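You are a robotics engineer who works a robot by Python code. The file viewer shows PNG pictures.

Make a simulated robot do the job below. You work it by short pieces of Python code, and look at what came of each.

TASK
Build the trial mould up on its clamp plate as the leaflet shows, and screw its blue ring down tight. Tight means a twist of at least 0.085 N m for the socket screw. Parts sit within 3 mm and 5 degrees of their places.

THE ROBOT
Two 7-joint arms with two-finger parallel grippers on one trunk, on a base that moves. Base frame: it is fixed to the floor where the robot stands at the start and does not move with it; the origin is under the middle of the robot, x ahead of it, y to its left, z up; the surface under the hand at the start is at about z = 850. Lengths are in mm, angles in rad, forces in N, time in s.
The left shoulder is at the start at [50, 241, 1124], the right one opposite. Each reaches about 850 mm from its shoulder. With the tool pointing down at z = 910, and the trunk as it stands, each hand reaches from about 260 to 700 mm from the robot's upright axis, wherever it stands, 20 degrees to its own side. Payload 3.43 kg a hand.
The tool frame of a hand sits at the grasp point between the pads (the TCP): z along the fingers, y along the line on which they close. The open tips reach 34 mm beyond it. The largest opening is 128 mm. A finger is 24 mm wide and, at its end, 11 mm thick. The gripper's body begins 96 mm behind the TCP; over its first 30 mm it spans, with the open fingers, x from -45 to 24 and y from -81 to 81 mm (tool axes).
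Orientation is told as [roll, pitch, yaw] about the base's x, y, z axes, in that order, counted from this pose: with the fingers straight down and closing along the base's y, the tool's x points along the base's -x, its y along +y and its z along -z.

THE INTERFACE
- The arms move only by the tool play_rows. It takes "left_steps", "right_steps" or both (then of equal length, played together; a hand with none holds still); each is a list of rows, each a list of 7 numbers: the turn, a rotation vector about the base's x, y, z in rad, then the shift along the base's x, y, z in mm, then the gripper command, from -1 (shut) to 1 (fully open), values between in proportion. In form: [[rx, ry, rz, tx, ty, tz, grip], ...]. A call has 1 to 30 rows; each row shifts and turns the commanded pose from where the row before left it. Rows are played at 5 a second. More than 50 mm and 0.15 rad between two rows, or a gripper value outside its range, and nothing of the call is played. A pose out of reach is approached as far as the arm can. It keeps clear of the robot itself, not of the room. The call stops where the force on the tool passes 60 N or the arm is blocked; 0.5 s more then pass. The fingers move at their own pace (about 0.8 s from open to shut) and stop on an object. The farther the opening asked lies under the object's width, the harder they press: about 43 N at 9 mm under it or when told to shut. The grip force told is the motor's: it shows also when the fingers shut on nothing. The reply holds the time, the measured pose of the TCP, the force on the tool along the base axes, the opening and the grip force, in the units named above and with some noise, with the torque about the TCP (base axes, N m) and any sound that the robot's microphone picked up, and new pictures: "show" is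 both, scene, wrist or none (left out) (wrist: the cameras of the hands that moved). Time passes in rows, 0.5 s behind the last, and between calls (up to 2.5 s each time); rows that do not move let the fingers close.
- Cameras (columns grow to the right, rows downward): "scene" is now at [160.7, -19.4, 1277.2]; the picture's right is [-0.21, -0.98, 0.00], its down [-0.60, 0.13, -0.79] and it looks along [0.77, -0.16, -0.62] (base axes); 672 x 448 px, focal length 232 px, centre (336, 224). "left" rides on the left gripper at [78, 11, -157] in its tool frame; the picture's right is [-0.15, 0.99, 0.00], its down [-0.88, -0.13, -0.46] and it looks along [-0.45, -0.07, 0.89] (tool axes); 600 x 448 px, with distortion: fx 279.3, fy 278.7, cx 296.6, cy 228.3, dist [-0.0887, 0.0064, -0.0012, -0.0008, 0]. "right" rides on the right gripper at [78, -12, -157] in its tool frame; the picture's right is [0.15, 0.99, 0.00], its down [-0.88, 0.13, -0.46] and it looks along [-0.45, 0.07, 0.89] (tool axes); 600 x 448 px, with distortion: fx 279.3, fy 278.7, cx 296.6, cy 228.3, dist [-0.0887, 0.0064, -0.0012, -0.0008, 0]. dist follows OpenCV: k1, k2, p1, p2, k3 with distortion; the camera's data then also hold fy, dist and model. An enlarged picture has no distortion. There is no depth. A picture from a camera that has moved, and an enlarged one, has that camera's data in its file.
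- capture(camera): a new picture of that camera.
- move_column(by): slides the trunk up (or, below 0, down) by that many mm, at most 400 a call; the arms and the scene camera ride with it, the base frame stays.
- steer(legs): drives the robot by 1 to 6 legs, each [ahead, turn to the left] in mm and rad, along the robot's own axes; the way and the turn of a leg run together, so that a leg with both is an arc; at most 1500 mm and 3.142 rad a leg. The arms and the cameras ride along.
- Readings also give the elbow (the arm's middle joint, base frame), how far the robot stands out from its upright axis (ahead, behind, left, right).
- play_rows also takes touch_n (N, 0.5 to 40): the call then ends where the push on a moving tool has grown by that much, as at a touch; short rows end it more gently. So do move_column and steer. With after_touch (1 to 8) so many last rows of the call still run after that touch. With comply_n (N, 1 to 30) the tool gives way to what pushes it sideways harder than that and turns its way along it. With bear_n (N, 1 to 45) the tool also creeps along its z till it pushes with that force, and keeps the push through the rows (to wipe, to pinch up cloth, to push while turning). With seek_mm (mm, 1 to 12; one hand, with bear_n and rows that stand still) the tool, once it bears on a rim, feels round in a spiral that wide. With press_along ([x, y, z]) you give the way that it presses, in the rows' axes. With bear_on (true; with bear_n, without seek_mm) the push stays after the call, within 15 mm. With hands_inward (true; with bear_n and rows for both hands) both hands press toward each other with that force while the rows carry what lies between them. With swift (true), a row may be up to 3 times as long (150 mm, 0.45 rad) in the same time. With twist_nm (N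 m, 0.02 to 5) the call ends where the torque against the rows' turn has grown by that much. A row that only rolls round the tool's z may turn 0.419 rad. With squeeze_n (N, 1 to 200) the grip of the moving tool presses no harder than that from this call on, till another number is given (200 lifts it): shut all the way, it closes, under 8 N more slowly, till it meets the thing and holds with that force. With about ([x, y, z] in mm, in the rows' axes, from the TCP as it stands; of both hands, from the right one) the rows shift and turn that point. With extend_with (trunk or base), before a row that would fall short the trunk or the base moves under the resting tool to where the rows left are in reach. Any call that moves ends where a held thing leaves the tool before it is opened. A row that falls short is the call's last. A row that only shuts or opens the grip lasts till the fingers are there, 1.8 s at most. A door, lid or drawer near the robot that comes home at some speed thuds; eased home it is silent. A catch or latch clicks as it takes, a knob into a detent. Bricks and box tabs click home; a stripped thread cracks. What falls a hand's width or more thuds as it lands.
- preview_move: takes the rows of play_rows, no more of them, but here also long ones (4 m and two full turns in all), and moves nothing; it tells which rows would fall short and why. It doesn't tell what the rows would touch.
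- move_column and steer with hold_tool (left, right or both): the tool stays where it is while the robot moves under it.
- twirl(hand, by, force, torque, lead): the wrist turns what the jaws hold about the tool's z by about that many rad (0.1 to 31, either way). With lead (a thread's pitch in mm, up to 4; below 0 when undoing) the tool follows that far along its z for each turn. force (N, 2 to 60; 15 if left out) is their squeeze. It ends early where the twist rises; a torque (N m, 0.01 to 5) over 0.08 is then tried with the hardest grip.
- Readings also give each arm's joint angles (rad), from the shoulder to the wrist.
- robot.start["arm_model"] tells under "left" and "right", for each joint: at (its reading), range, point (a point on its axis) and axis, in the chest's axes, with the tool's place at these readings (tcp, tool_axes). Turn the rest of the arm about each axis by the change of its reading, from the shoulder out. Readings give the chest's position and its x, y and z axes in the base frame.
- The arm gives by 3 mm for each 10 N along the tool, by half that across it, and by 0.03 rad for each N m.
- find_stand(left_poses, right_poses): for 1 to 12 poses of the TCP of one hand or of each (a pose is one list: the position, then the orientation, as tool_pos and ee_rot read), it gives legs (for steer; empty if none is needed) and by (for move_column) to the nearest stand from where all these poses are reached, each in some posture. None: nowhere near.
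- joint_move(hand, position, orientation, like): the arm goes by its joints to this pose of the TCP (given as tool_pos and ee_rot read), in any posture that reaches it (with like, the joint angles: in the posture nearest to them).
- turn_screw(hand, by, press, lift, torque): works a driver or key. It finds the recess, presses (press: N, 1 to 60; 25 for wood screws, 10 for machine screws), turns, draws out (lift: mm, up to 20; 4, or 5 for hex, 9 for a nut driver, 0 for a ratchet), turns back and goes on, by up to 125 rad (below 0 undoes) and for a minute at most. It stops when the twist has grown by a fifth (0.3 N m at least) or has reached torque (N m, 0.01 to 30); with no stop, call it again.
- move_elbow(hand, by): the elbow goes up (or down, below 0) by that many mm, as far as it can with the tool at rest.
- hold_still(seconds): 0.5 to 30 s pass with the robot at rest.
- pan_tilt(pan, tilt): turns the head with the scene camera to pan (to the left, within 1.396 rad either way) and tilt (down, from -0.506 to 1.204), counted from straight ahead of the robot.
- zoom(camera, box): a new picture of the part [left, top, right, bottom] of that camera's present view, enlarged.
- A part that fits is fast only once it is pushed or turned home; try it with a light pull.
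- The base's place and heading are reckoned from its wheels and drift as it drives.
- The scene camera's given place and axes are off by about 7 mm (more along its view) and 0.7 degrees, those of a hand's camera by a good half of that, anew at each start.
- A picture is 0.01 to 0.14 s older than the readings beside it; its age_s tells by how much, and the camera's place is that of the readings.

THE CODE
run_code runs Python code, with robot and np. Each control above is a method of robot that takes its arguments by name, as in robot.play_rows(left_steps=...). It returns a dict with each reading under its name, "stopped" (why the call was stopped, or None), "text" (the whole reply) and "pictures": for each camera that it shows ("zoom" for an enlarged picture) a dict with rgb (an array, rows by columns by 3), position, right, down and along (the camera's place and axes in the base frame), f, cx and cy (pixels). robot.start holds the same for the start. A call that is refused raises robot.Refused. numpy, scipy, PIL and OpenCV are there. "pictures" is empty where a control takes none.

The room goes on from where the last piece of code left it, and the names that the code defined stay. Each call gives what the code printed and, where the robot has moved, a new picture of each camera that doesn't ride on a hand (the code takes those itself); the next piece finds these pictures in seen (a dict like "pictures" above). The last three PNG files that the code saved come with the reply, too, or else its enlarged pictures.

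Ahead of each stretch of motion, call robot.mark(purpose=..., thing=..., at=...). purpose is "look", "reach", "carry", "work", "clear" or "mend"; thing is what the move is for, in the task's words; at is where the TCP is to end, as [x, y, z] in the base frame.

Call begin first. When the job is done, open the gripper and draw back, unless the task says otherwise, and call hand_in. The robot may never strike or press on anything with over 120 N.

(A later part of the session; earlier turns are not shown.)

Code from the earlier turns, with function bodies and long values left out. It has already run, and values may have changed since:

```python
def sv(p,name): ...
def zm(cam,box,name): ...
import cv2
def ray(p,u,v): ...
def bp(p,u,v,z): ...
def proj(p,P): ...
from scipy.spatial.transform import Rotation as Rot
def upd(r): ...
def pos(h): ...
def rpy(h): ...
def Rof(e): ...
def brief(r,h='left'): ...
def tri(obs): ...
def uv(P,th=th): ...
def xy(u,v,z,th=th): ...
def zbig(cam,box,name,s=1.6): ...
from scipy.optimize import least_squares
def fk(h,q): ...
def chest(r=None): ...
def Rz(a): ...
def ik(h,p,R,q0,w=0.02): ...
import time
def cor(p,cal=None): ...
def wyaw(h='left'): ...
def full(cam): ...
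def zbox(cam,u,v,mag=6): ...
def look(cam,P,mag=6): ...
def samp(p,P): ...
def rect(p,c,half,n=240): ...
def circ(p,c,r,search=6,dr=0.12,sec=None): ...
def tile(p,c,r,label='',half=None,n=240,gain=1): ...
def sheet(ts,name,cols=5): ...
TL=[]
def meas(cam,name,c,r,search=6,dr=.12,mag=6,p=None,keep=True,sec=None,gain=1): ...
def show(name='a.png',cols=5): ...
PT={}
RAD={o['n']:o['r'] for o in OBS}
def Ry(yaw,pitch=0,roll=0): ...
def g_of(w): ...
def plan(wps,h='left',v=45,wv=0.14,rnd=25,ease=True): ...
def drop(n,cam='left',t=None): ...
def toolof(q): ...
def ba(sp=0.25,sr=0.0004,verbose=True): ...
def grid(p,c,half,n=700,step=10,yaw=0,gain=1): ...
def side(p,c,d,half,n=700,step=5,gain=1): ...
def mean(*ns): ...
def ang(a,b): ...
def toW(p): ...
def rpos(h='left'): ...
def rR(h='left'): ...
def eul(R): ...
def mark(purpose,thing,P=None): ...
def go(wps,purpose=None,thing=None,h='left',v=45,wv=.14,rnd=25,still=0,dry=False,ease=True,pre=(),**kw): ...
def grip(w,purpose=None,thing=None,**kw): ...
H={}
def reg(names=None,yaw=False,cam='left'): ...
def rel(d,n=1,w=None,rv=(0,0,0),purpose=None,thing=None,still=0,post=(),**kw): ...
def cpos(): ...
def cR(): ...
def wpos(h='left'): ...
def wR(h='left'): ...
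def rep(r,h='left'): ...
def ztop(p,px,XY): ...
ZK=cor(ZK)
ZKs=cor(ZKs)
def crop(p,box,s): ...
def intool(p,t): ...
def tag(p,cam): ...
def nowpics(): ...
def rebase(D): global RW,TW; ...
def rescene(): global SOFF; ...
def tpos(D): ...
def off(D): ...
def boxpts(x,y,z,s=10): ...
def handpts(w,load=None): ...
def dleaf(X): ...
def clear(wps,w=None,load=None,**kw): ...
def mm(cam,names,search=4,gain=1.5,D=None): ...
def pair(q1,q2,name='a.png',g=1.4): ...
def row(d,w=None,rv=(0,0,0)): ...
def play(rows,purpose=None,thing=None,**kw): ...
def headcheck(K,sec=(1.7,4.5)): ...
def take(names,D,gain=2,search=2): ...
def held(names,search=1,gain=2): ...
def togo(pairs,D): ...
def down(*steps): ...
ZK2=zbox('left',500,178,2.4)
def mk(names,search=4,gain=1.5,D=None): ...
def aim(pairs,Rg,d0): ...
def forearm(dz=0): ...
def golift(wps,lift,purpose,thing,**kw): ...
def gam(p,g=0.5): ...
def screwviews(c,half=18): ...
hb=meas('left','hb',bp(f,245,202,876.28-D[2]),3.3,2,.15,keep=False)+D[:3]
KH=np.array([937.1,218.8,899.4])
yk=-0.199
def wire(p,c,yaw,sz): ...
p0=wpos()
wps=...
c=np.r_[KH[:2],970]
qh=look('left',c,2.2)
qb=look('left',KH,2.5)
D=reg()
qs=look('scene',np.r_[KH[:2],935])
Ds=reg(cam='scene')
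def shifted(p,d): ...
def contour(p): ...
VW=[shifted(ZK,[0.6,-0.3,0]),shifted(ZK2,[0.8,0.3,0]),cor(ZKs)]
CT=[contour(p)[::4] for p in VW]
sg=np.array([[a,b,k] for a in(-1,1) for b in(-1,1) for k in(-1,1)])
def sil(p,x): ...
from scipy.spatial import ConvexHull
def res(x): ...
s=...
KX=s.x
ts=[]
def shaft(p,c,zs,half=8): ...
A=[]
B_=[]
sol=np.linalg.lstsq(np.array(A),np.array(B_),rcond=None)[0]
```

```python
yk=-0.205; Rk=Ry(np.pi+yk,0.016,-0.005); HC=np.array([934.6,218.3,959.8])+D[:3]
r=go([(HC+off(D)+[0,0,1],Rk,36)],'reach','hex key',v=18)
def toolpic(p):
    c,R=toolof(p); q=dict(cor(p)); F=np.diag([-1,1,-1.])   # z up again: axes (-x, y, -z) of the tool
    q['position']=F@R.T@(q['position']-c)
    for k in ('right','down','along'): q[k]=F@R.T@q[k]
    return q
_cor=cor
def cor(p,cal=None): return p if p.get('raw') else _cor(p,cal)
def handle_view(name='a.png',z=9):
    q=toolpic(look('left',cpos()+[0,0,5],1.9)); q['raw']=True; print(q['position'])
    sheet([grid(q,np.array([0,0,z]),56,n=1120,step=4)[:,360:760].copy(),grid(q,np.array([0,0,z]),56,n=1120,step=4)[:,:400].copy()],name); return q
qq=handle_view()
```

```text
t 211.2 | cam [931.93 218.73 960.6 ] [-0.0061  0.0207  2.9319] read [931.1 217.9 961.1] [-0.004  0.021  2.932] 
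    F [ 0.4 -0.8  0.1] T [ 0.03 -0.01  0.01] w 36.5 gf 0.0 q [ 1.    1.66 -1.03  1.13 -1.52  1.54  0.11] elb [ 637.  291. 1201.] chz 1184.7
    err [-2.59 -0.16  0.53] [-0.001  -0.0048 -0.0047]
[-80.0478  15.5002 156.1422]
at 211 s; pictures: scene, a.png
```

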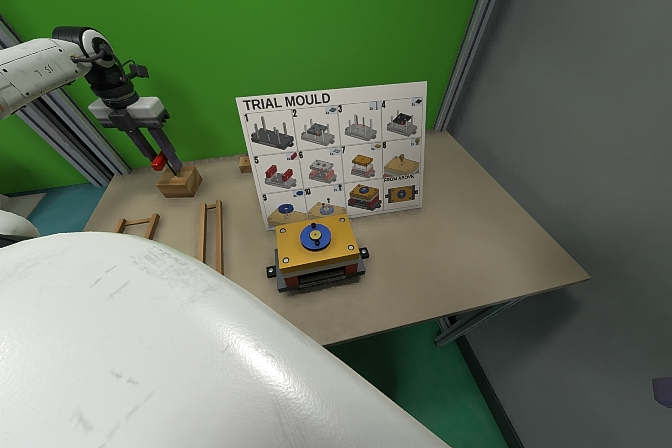

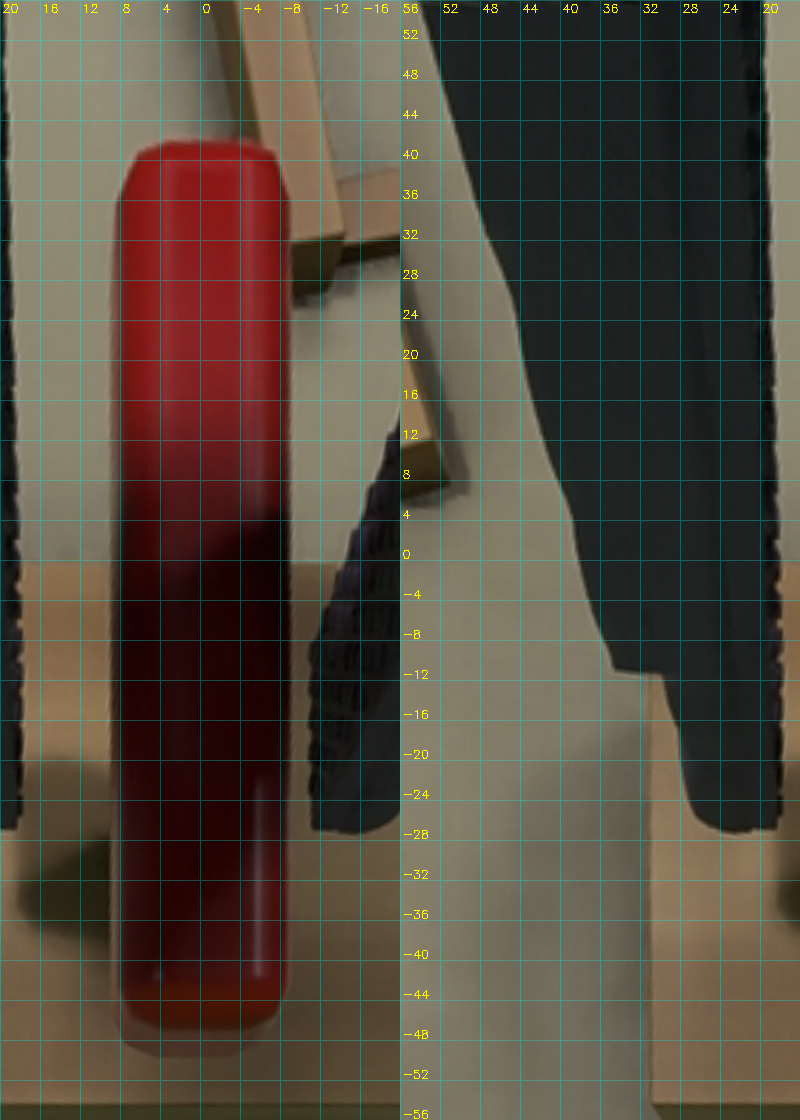

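```python
d=wR()@[1.1,-0.5,0]
r=play([row(d,32),row([0,0,0],0)],'reach','hex key',squeeze_n=200)
qq=handle_view()
```

```text
t 212.0 | cam [933.46 219.26 960.57] [-0.0054  0.021   2.9332] read [933.9 219.  961.4] [-0.004  0.021  2.932] 
    F [-0.2 -0.4 -0.2] T [0.04 0.04 0.01] w 17.0 gf 42.9 q [ 1.    1.66 -1.03  1.12 -1.52  1.54  0.11] elb [ 637.  292. 1196.] chz 1184.7
[-80.0478  15.5002 156.1422]
at 212 s; pictures: scene, a.png
```

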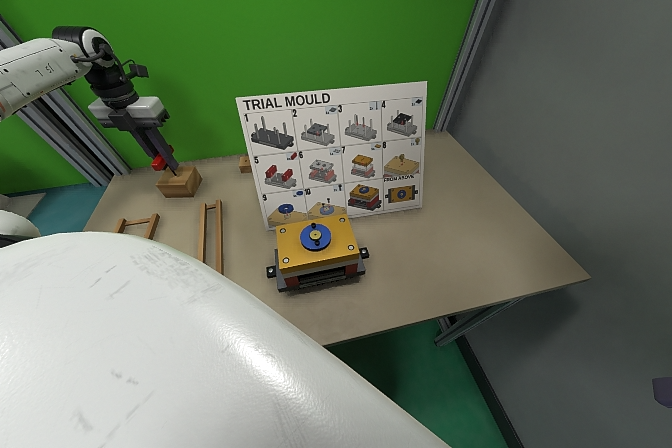

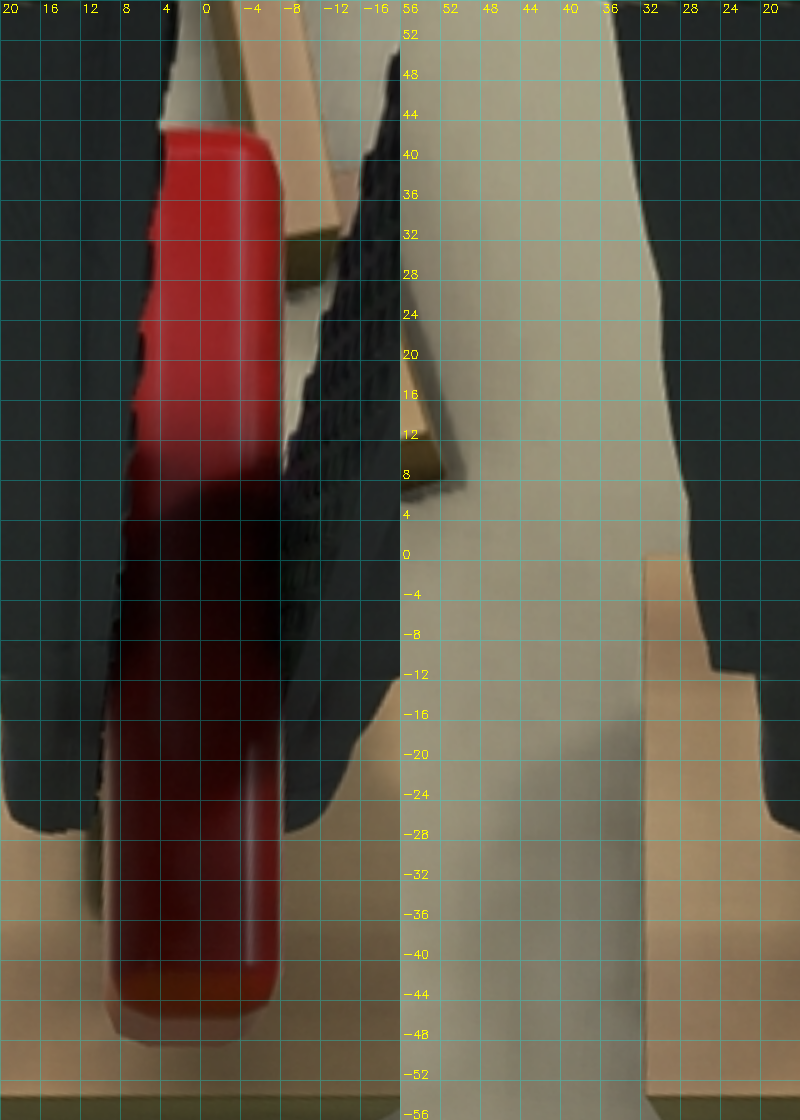

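```python
mm('left',['hb'],4,gain=1); TL.clear(); KG=(wpos().copy(),wR().copy()); print(KG[0],eul(KG[1]))
QK=look('left',KH,2.5)
p0=wpos(); up=-wR()[:,2]; TF=PT['tF']; yM=np.pi/2
wps=[(p0+up*80,KG[1],0),((800,200,1085),2.5,0),((665,60,1098),2.0,0),((TF[0],TF[1],1098),yM,0),((TF[0],TF[1],1088),yM,0)]
clear(wps,18,((-45,45),(-9,9),(-10,110))); go(wps,dry=True)
```

```text
left hb [986.22  -2.   876.28] r 3.65 in 1.00
[933.7467 219.0733 961.1085] [-0.0047  0.021   2.9324]
leaflet [  89.  325.  679.   71. 1097.] wall 48.0
15 rows: every row is in reach
at 212 s; pictures: scene, 1031_zoom.png, 1032_zoom.png
```

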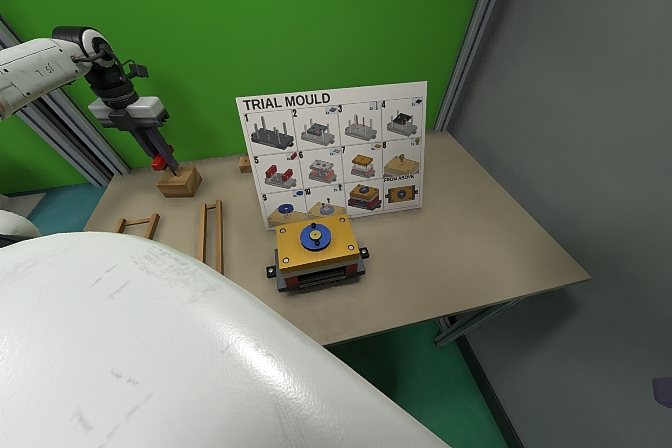

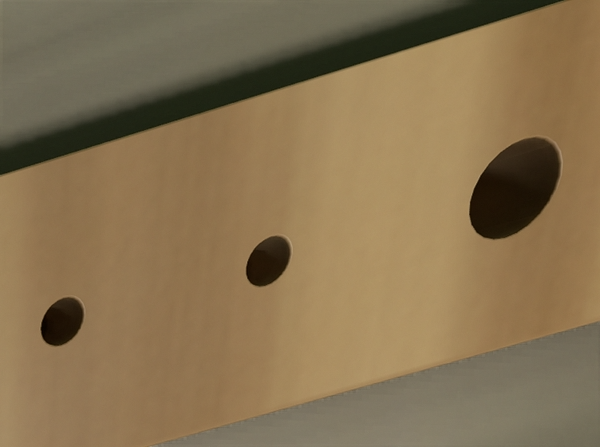

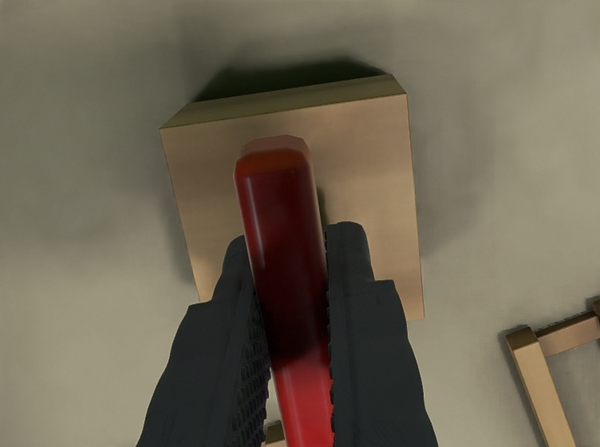

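```python
lf=[5,10,12,14,14]; u2=np.array([up[0]*.5,up[1]*.5,1]); sh=u2*sum(lf)
mark('carry','hex key',wps[-1][0])
r=go([(np.array(p)-sh,R,g) for p,R,g in wps],pre=[row(u2*k) for k in lf],rnd=15)
mm('left',['pNL','pNR','pFL','pFR'],4,gain=1); D=reg(); print(tpos(D))
mm('scene',['pNL','pNR','pFL','pFR'],2,gain=1); Ds=reg(cam='scene')
show('b.png',8); pair(full('left'),look('scene',TF+[0,0,10]),g=1.2)
sheet([side(gam(look('scene',TF+[0,0,15]),.7),TF+[0,0,20]-Ds[:3],None,36,n=900,step=4)],'c.png')
```

```text
t 216.6 | cam [ 613.54 -126.8  1087.01] [-0.0006 -0.0025  1.571 ] read [ 612.2 -125.4 1088.4] [-0.001 -0.003  1.57 ] 
    F [ 0.2  0.1 -0.5] T [ 0.   -0.01  0.01] w 17.0 gf 42.9 q [-0.32  2.33  0.58  2.15 -0.89  1.31  0.1 ] elb [ 627.  169. 1390.] chz 1185.2
    err [-2.22  1.15 54.91] [ 0.0028 -0.0008 -0.0005]
left pNL [559.2  -63.94 947.25] r 4.09 in 1.00
left pNR [ 558.19 -188.23  947.23] r 4.08 in 1.00
left pFL [625.83 -62.62 947.26] r 3.96 in 0.42
left pFR [ 628.34 -188.75  947.25] r 4.09 in 1.00
reg [-0.068  -0.3941 -0.9126 -0.001 ] res [ 1.7  0.8 18.7  1. ]
[ 613.4674 -127.1947 1086.0926]
scene pNL [558.9  -64.57 947.25] r 4.09 in 1.00
scene pNR [ 558.02 -188.64  947.23] r 4.11 in 1.00
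scene pFL [629.06 -65.04 947.26] r 4.13 in 1.00
scene pFR [ 628.13 -189.14  947.25] r 4.13 in 0.94
reg [ 0.0982  0.0561 -0.0776 -0.0001] res [0.1 0.  0.1 0.1]
at 217 s; pictures: scene, b.png, a.png, c.png
```

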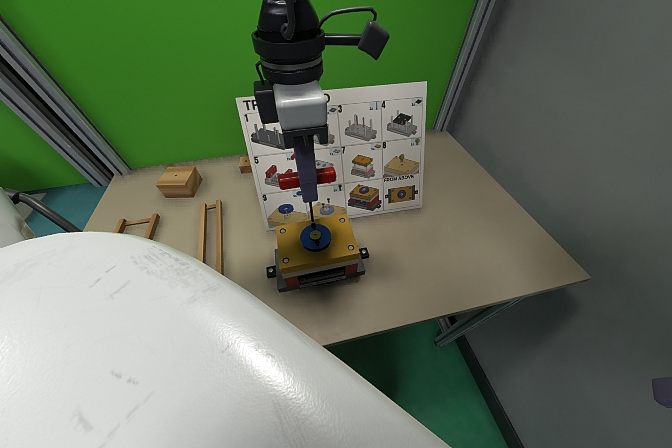

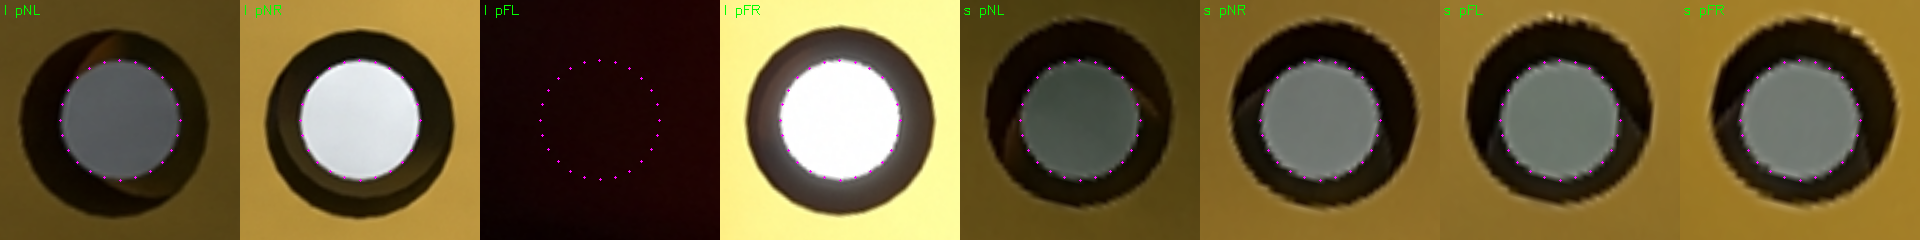

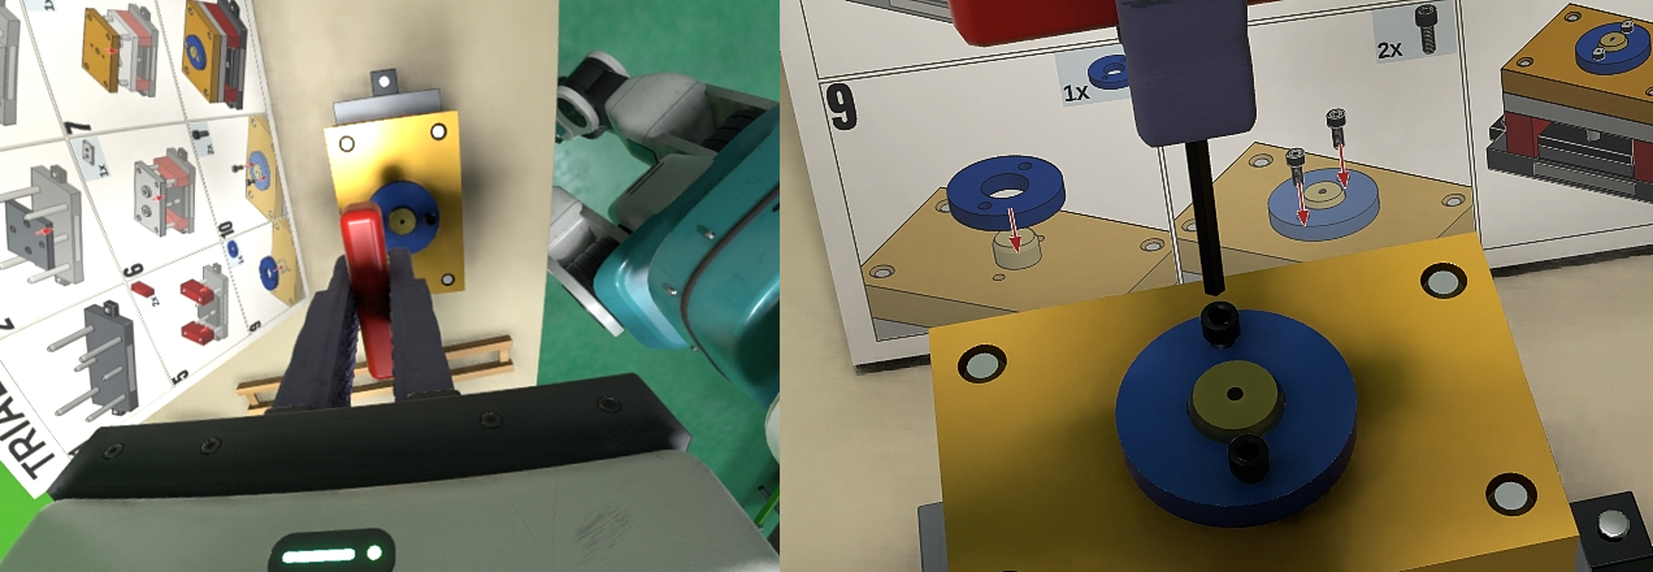

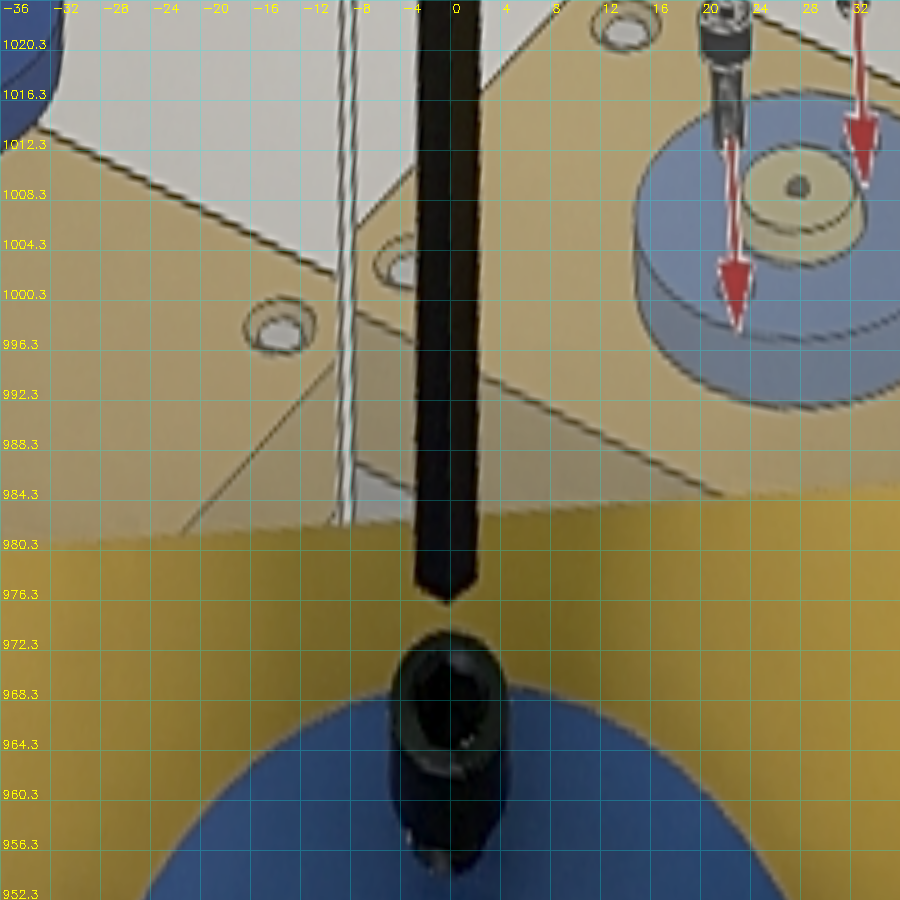

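```python
drop('pFL'); D=reg()
H['key']=np.array([-0.3,0,105.8]); dd=TF-(tpos(D)+cR()@H['key']); print(dd)
r=rel([dd[0],dd[1],dd[2]+5.5],2,purpose='carry',thing='hex key')
mm('left',['pNL','pNR','pFR'],3,gain=1); D=reg(); TL.clear(); print(TF-(tpos(D)+cR()@H['key']))
def keyview(T,name='c.png'):
    sheet([side(gam(look('scene',T+[0,0,5]),.55),T+[0,0,4]-Ds[:3],None,20,n=800,step=2)],name)
keyview(TF)
```

```text
reg [-0.2111 -0.3024 -0.4287  0.0002] res [0.3 0.1 0.2]
[  0.9319  -0.5387 -12.5776]
t 217.3 | cam [ 615.54 -127.57 1081.02] [-0.001  -0.0013  1.5741] read [ 614.1 -127.7 1081.4] [-0.002 -0.001  1.572] 
    F [ 0.2 -0.  -0.8] T [ 0.02  0.01 -0.01] w 17.0 gf 42.9 q [-0.33  2.33  0.57  2.15 -0.9   1.29  0.1 ] elb [ 629.  163. 1389.] chz 1185.2
left pNL [558.18 -63.02 947.25] r 4.10 in 1.00
left pNR [ 557.51 -187.47  947.23] r 4.08 in 1.00
left pFR [ 627.76 -187.94  947.25] r 4.09 in 1.00
reg [ 0.5093 -1.0506 -0.8766 -0.0005] res [0.8 0.4 0.2]
[-1.836   1.1118 -6.139 ]
at 217 s; pictures: scene, c.png
```

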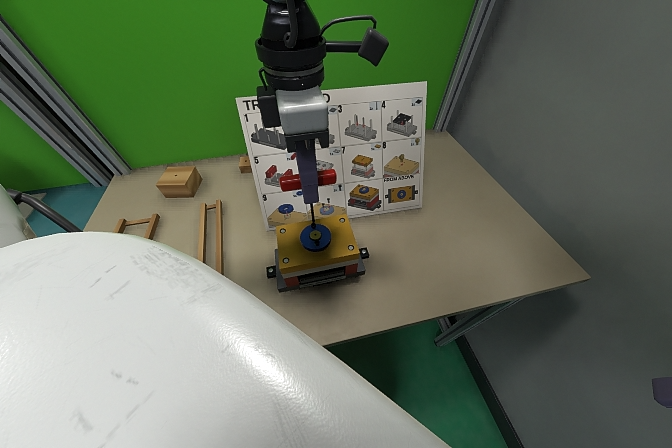

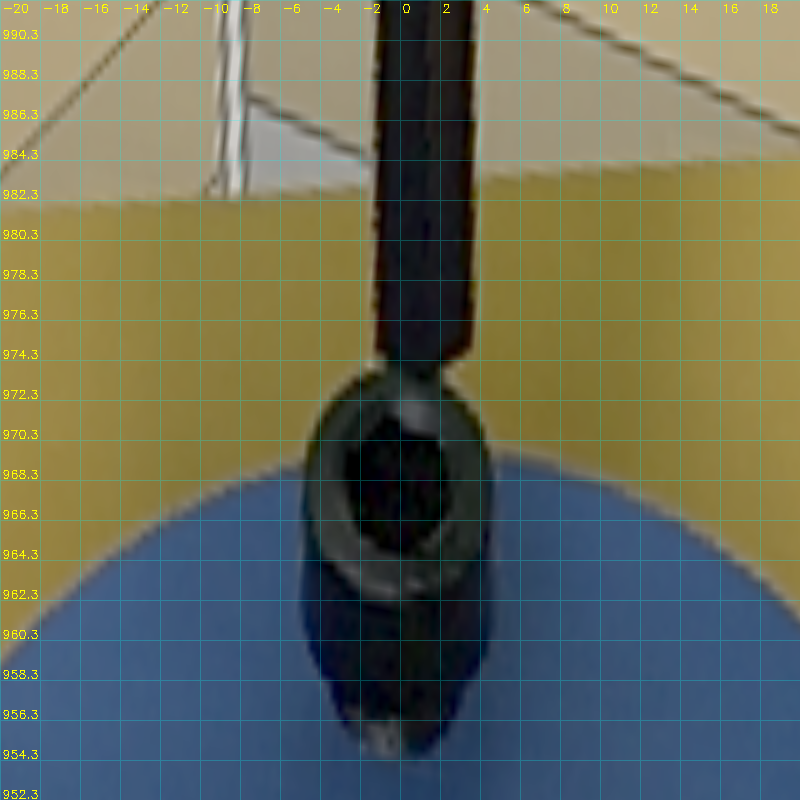

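```python
r=rel([-1.4,0.9,-1.3],1,purpose='carry',thing='hex key')
mm('left',['pNL','pNR','pFR'],3,gain=1); D=reg(); TL.clear(); dd=TF-(tpos(D)+cR()@H['key']); print(dd)
keyview(TF); print([l for l in r['text'].split('\n') if 'allow' in l])
```

```text
t 217.9 | cam [ 613.65 -125.99 1079.84] [-0.     -0.0017  1.5732] read [ 614.2 -126.5 1080.5] [-0.001 -0.001  1.572] 
    F [ 0.2 -0.5 -1.1] T [ 0.02 -0.   -0.03] w 17.0 gf 43.2 q [-0.33  2.33  0.57  2.16 -0.9   1.29  0.1 ] elb [ 633.  168. 1390.] chz 1185.2
left pNL [557.64 -63.34 947.25] r 4.10 in 1.00
left pNR [ 556.85 -187.66  947.23] r 4.08 in 1.00
left pFR [ 626.96 -188.13  947.25] r 4.08 in 1.00
reg [ 1.2018 -0.8924 -0.5034 -0.0002] res [0.4 0.4 0.2]
[-0.5328 -0.6764 -5.3334]
["left joints allow a turn about the tool's z of: [3.316, -2.967]"]
at 218 s; pictures: scene, c.png
```

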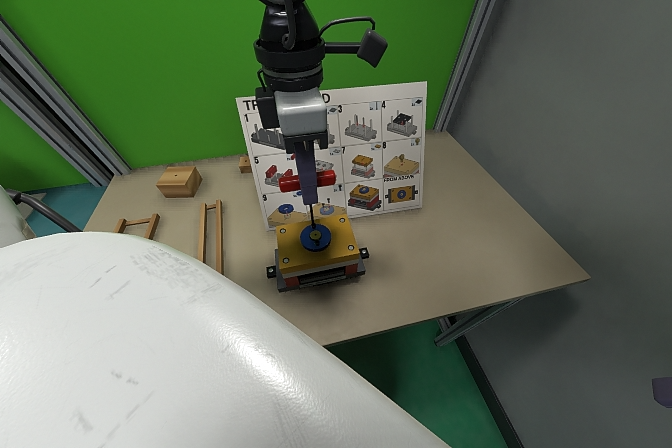

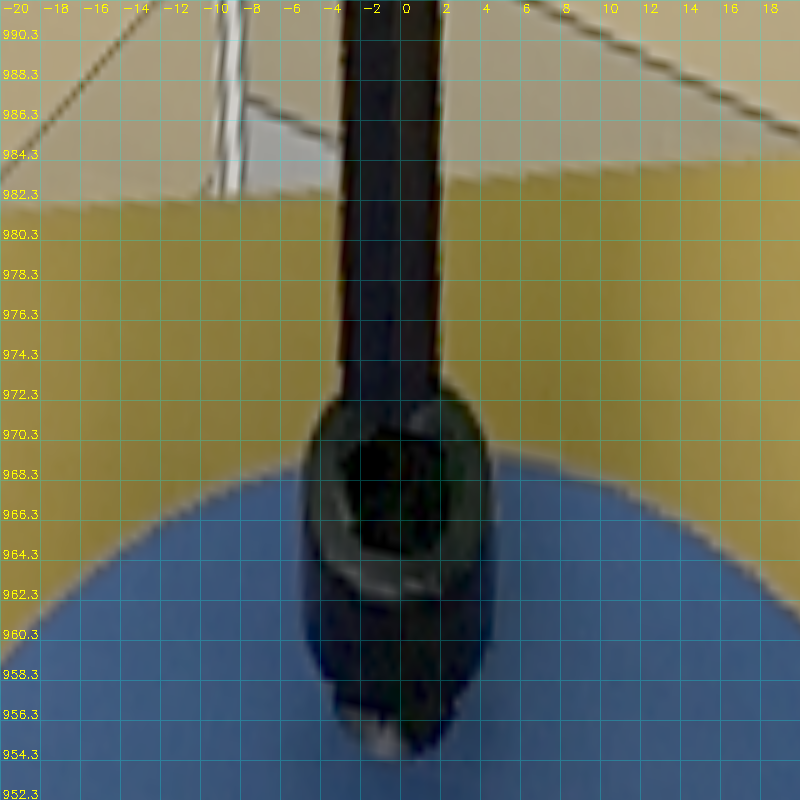

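```python
mark('work','far socket screw',wpos()-[0,0,12])
t0=time.time(); r=upd(robot.turn_screw(hand='left',by=40,press=10,lift=5,torque=0.2)); rep(r); print(r['stopped'],time.time()-t0)
keyview(TF); pair(full('left'),look('scene',TF+[0,0,10]),g=1.2)
```

```text
t 277.4 | cam [ 613.95 -125.   1078.62] [ 0.002   0.0007 -1.1038] read [ 614.1 -124.8 1079.7] [ 0.001  0.    -1.103] 
    F [ 0.   0.  -0.8] T [ 0.01 -0.01  0.02] w 17.0 gf 43.0 q [-0.69  2.11  1.04  2.17 -1.09  1.56 -2.4 ] elb [ 676.  167. 1309.] chz 1183.4
    turned: 6.475
None 129.3618540763855
at 277 s; pictures: scene, c.png, a.png
```

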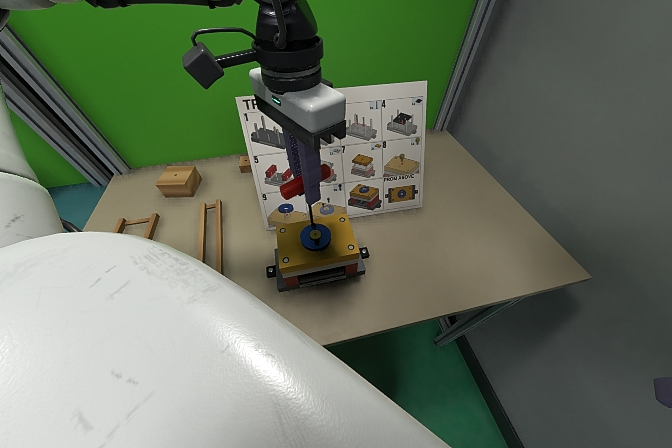

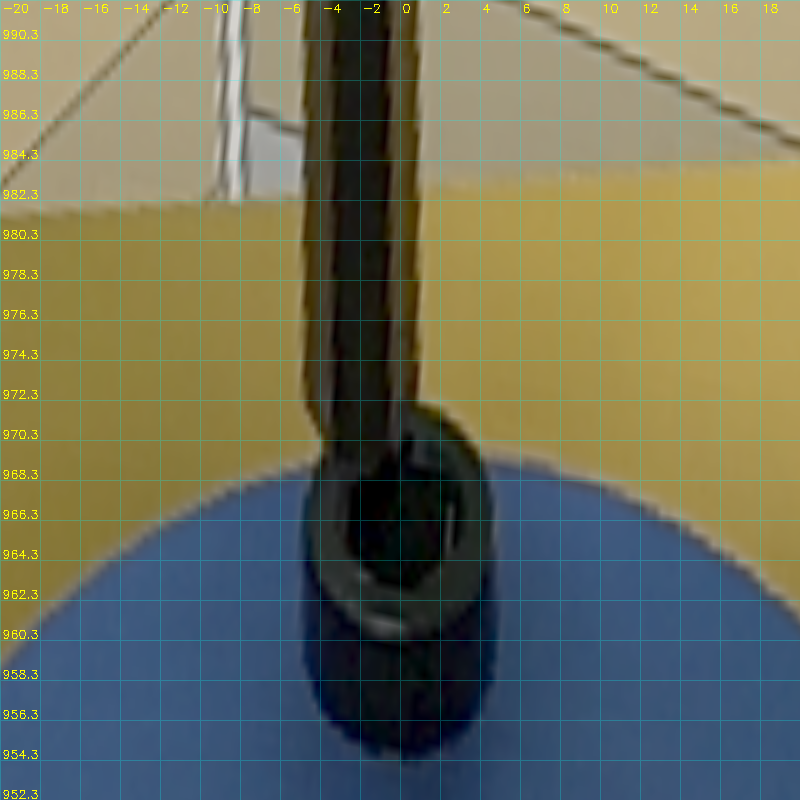

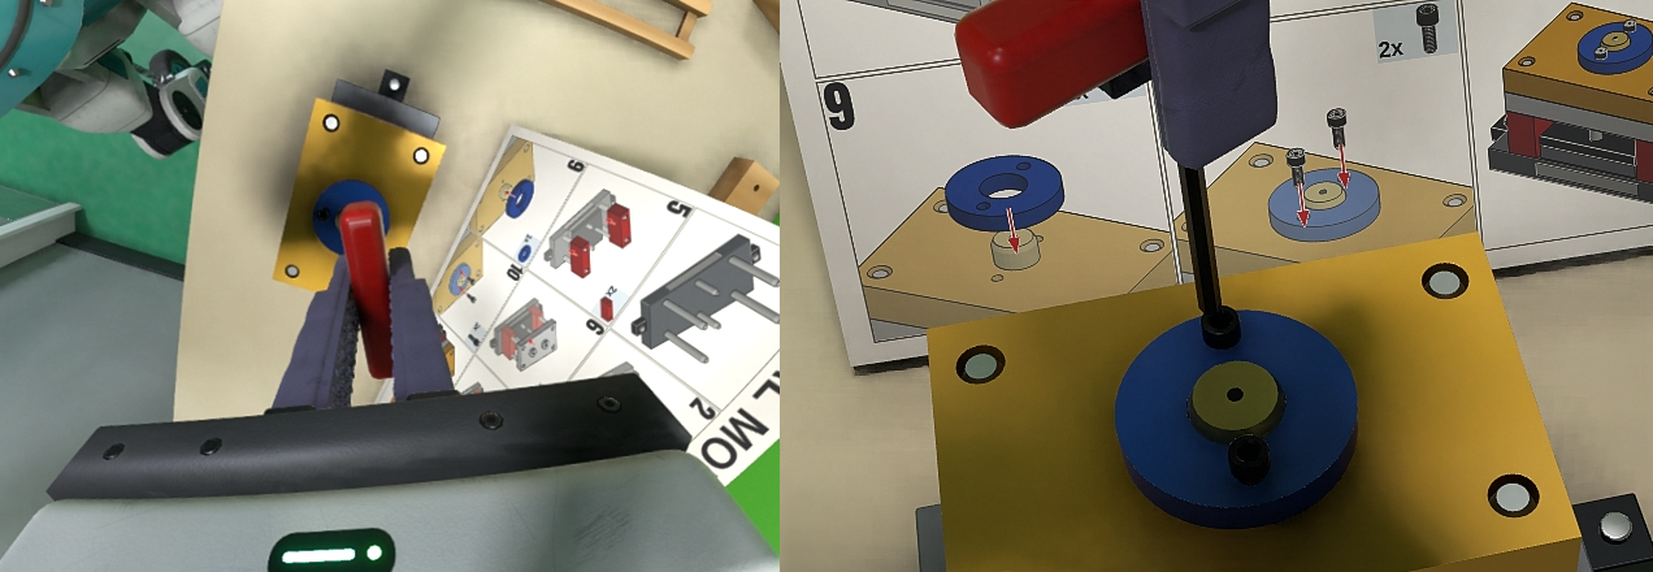

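```python
print(r['text'])
def visible_pillars():
    out=[]
    for n in ['pNL','pNR','pFL','pFR']:
        u,v=proj(full('left'),PT[n])[0]
        if not(8<u<592 and 8<v<295): continue
        if 255<u<305 and v>148: continue
        if v>183 and 250-(v-190)*.45<u<322+(v-190)*.32: continue
        out.append(n)
    return out
def locate():
    global D,Ds
    mm('left',visible_pillars(),4,gain=1); D=reg(); mm('scene',['pNL','pNR','pFL','pFR'],2,gain=1); Ds=reg(cam='scene'); TL.clear()
locate(); TF2=np.r_[TF[:2],966.4]; dd=TF2-(tpos(D)+cR()@H['key']); print(dd); keyview(TF)
```

```text
t: 277.4
left_tool_pos: [522.7, -346.3, 1079.7]
left_ee_rot: [0.001, 0.0, -1.489]
left_wrist_force: [0.0, 0.0, -0.8]
left_ft_torque: [0.01, -0.01, 0.02]
left_grip_width: 17.0
left_finger_force: 43.0
left_joint angles: [-0.689, 2.107, 1.04, 2.166, -1.086, 1.557, -2.398]
left_elbow: [690.1, -99.2, 1309.4]
right_tool_pos: [16.9, -526.4, 1059.1]
right_ee_rot: [0.01, -0.003, -1.224]
right_wrist_force: [-0.6, -0.5, 0.4]
right_ft_torque: [0.0, 0.03, 0.02]
right_grip_width: 128.1
right_finger_force: 0.0
right_joint angles: [-0.258, 2.267, 0.424, 2.199, 2.183, -1.251, 0.771]
right_elbow: [-238.6, -384.6, 1376.0]
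trunk travel left (down, up): [-355.0, 47.0]
robot x, y, heading: [166.2, -111.7, -1.225]
stands out: [390.0, 280.0, 568.0, 548.0]
chest position: [167.7, -111.0, 1183.4]
chest axes: [[0.3408, -0.9401, 0.0], [0.9401, 0.3408, 0.0], [0.0, 0.0, 1.0]]
head pan, tilt: [0.6, 0.899]
turned: 6.475
left pNL [558.81 -64.42 947.25] r 4.06 in 1.00
left pNR [ 557.89 -188.49  947.23] r 4.07 in 1.00
left pFL [628.9  -64.98 947.26] r 4.09 in 1.00
reg [ 0.1828 -0.0559  0.0498 -0.    ] res [0.2 0.1 0.2]
scene pNL [558.96 -64.6  947.25] r 4.11 in 1.00
scene pNR [ 558.05 -188.66  947.23] r 4.13 in 1.00
scene pFL [629.12 -65.06 947.26] r 4.12 in 0.93
scene pFR [ 628.15 -189.11  947.25] r 4.12 in 0.92
reg [ 0.0223  0.0728 -0.0335 -0.0001] res [0.1 0.1 0.  0.1]
[-0.0956 -1.9114 -6.4734]
at 277 s; pictures: c.png
```

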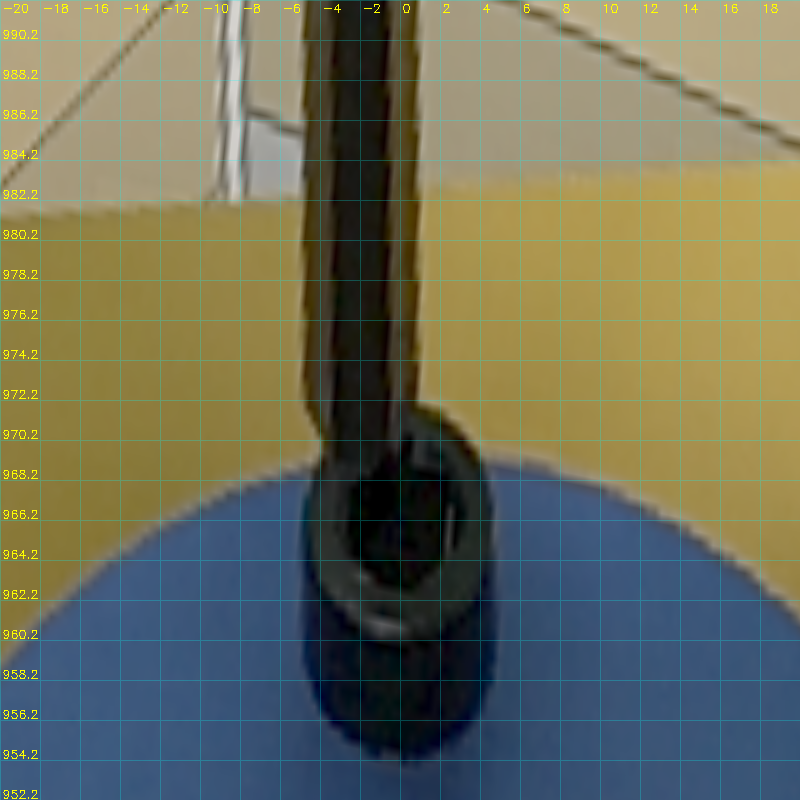

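```python
import inspect
locate()
TF=PT['tF'].copy(); TF[2]=966.3
dd=TF-(tpos(D)+cR()@H['key']); print(D,Ds,dd,eul(cR()))
keyview(TF)
sv(full('left'),'a.png'); sv(full('scene'),'b.png')
```

```text
left pNL [558.81 -64.42 947.25] r 4.07 in 1.00
left pNR [ 557.89 -188.49  947.23] r 4.08 in 1.00
left pFL [628.9  -64.98 947.26] r 4.09 in 1.00
reg [ 0.1828 -0.0552  0.0449 -0.    ] res [0.2 0.1 0.2]
scene pNL [558.97 -64.6  947.25] r 4.11 in 1.00
scene pNR [ 558.05 -188.66  947.23] r 4.13 in 1.00
scene pFL [629.11 -65.06 947.26] r 4.12 in 0.94
scene pFR [ 628.15 -189.11  947.25] r 4.12 in 0.92
reg [ 0.0251  0.0714 -0.0384 -0.0001] res [0.1 0.1 0.1 0.1]
[ 0.1828 -0.0552  0.0449 -0.    ] [ 0.0251  0.0714 -0.0384 -0.0001] [-0.0956 -1.9121 -6.5685] [ 0.002   0.0007 -1.1038]
at 277 s; pictures: c.png, a.png, b.png
```

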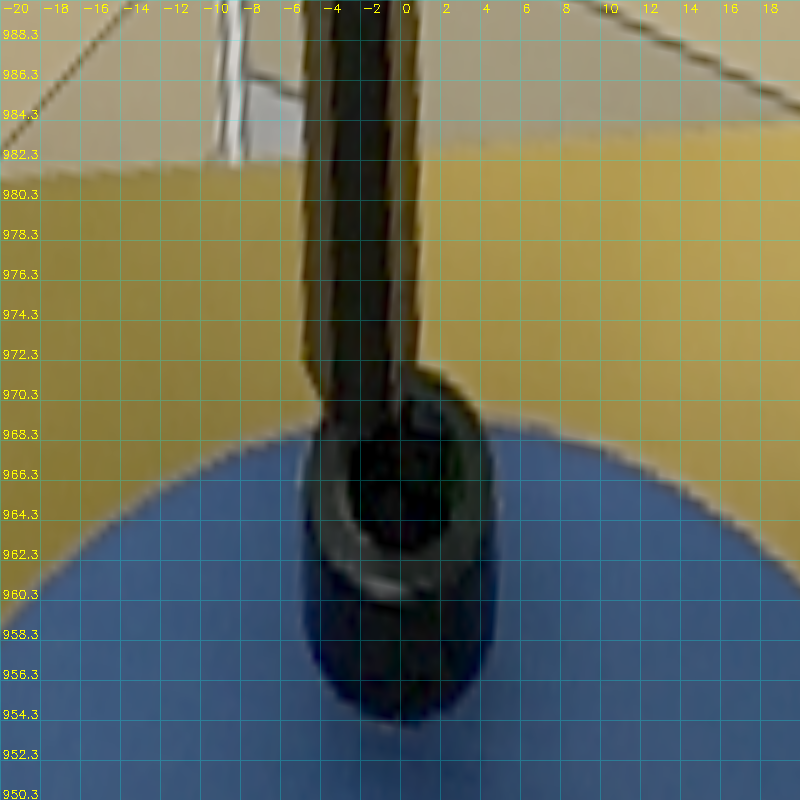

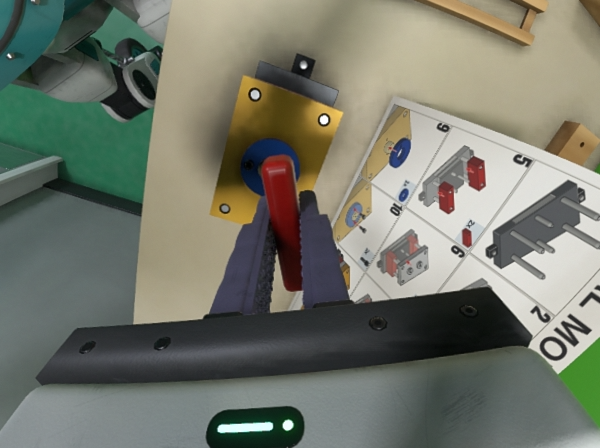

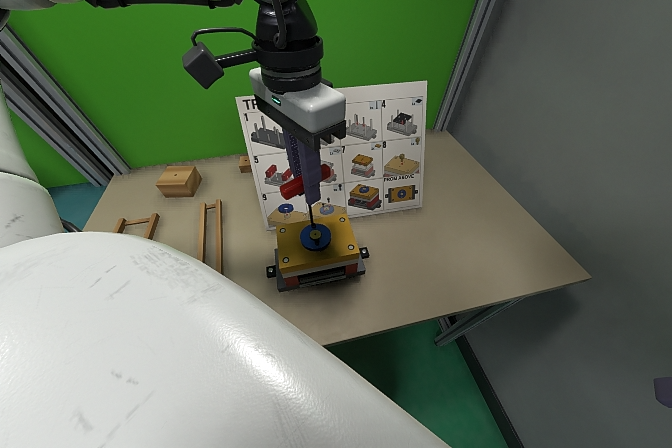

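```python
r=rel(np.array([-0.1,-1.5,-1.0]),1,w=0,purpose='work',thing='far socket screw')
locate(); dd=TF-(tpos(D)+cR()@H['key']); print(dd)
if np.hypot(*dd[:2])<1.0:
    mark('work','far socket screw',wpos()+[0,0,-6])
    r=upd(robot.turn_screw(hand='left',by=40,press=10,lift=5,torque=0.2)); rep(r)
    locate(); dd=TF-(tpos(D)+cR()@H['key']); print(dd)
keyview(TF)
```

```text
t 277.8 | cam [ 612.43 -126.38 1077.23] [ 0.0013  0.002  -1.1036] read [ 612.3 -127.5 1077.8] [ 0.003 -0.001 -1.104] 
    F [-1.   0.3 -0.8] T [0.04 0.05 0.01] w 17.0 gf 43.4 q [-0.69  2.12  1.04  2.17 -1.09  1.55 -2.39] elb [ 676.  169. 1314.] chz 1183.4
left pNL [558.61 -63.82 947.25] r 4.06 in 1.00
left pNR [ 557.7  -187.66  947.23] r 4.07 in 1.00
left pFL [628.52 -64.31 947.26] r 4.07 in 1.00
reg [ 0.4501 -0.6571  0.5294 -0.0001] res [0.1 0.2 0.3]
scene pNL [558.97 -64.55 947.25] r 4.11 in 1.00
scene pNR [ 558.05 -188.62  947.23] r 4.11 in 1.00
scene pFL [629.1  -65.02 947.26] r 4.11 in 0.99
scene pFR [ 628.13 -189.13  947.25] r 4.11 in 0.97
reg [ 0.0553  0.0396 -0.0727 -0.    ] res [0.  0.  0.1 0.1]
[ 1.2809 -0.016  -5.6618]
at 278 s; pictures: scene, c.png
```

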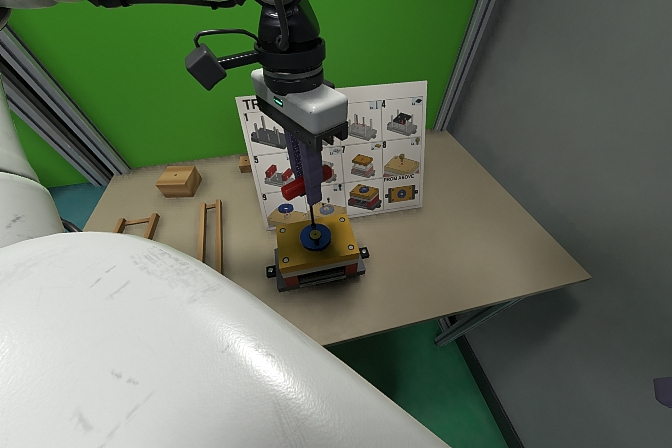

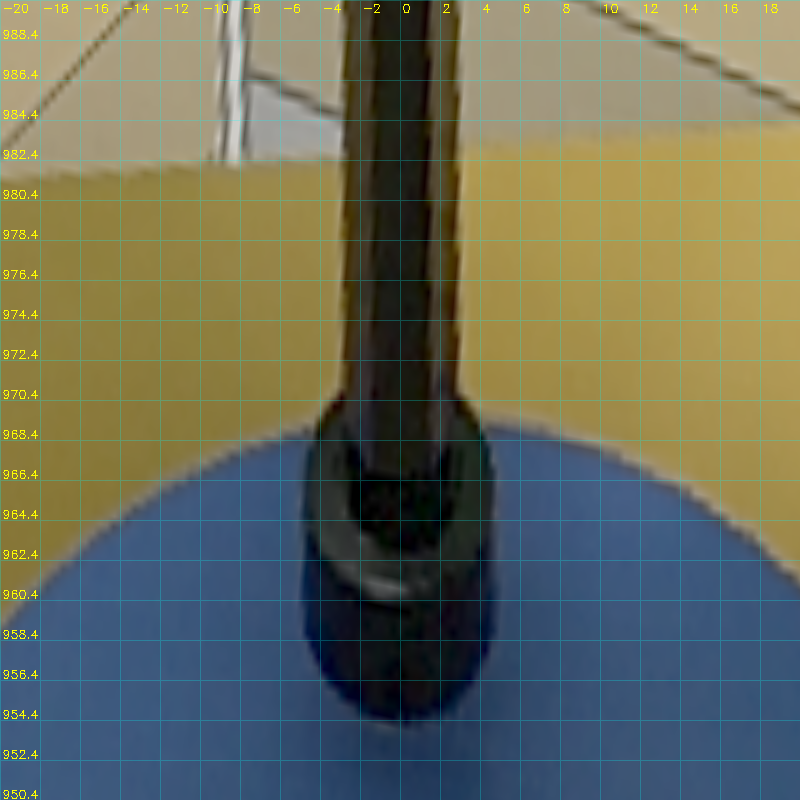

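```python
mark('work','far socket screw',wpos()+[1,0,-6])
r=upd(robot.turn_screw(hand='left',by=40,press=10,lift=5,torque=0.2)); rep(r)
locate(); dd=TF-(tpos(D)+cR()@H['key']); print(dd)
keyview(TF)
```

```text
t 330.3 | cam [ 613.59 -126.14 1073.49] [-0.0019  0.0017 -1.0966] read [ 614.  -125.3 1075.1] [-0.001  0.001 -1.098] 
    F [ 0.1 -0.4  0.1] T [-0.   -0.02  0.03] w 17.0 gf 42.6 q [-0.66  2.12  0.99  2.17 -1.09  1.52 -2.4 ] elb [ 676.  169. 1317.] chz 1183.8
    turned: 11.589
left pNL [558.09 -64.68 947.25] r 4.06 in 1.00
left pNR [ 557.34 -188.77  947.23] r 4.07 in 0.99
left pFL [628.05 -65.11 947.26] r 4.08 in 1.00
reg [ 0.8793  0.1554  0.1144 -0.0006] res [0.1 0.7 0.8]
scene pNL [558.99 -64.53 947.25] r 4.12 in 0.99
scene pNR [ 558.07 -188.62  947.23] r 4.13 in 0.97
scene pFL [629.15 -65.   947.26] r 4.13 in 1.00
scene pFR [ 628.21 -189.1   947.25] r 4.13 in 0.96
reg [ 0.0432  0.0199 -0.1087 -0.    ] res [0.  0.1 0.  0.1]
[-0.0153 -0.8919 -1.5016]
at 330 s; pictures: scene, c.png
```

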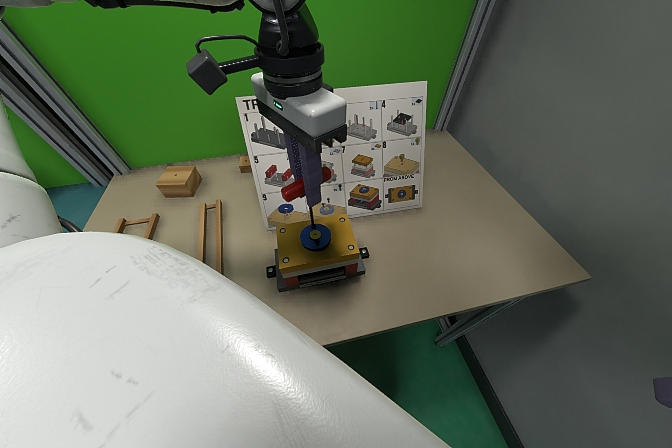

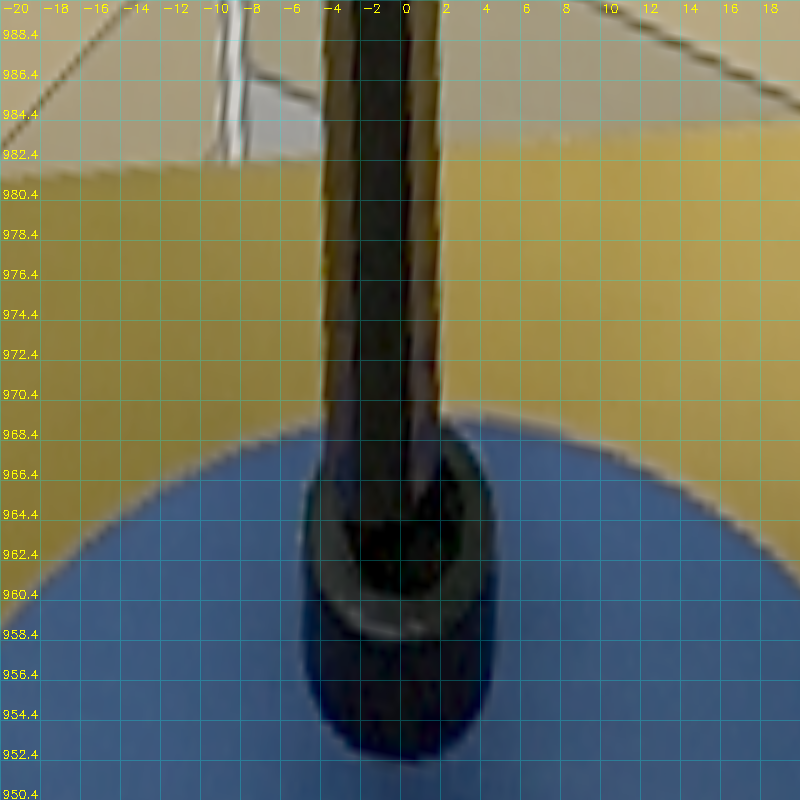

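```python
print(r['text']); print(r['stopped']); print([k for k in r.keys()])
sv(gam(look('scene',np.array([593.4,-126.9,960.]),6),.6),'a.png')
```

```text
t: 330.3
left_tool_pos: [522.4, -346.7, 1075.1]
left_ee_rot: [-0.001, 0.001, -1.484]
left_wrist_force: [-0.1, -0.4, 0.1]
left_ft_torque: [-0.01, -0.02, 0.03]
left_grip_width: 17.0
left_finger_force: 42.6
left_joint angles: [-0.665, 2.117, 0.993, 2.171, -1.086, 1.525, -2.4]
left_elbow: [690.3, -96.9, 1316.7]
right_tool_pos: [16.9, -526.5, 1059.0]
right_ee_rot: [0.01, -0.003, -1.224]
right_wrist_force: [0.6, 0.5, -0.7]
right_ft_torque: [0.0, -0.02, 0.02]
right_grip_width: 128.1
right_finger_force: 0.0
right_joint angles: [-0.26, 2.267, 0.422, 2.199, 2.183, -1.25, 0.771]
right_elbow: [-238.6, -384.6, 1376.0]
trunk travel left (down, up): [-354.0, 47.0]
robot x, y, heading: [166.2, -111.6, -1.225]
stands out: [391.0, 280.0, 567.0, 548.0]
chest position: [167.7, -111.1, 1183.8]
chest axes: [[0.3409, -0.9401, -0.0001], [0.9401, 0.3409, 0.0], [0.0, -0.0001, 1.0]]
head pan, tilt: [0.6, 0.899]
turned: 11.589
None
['stopped', 'text', 't', 'left_tool_pos', 'left_ee_rot', 'left_wrist_force', 'left_ft_torque', 'left_grip_width', 'left_finger_force', 'left_joint angles', 'left_elbow', 'right_tool_pos', 'right_ee_rot', 'right_wrist_force', 'right_ft_torque', 'right_grip_width', 'right_finger_force', 'right_joint angles', 'right_elbow', 'trunk travel left (down, up)', 'robot x, y, heading', 'stands out', 'chest position', 'chest axes', 'head pan, tilt', 'turned', 'pictures']
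at 330 s; pictures: a.png
```

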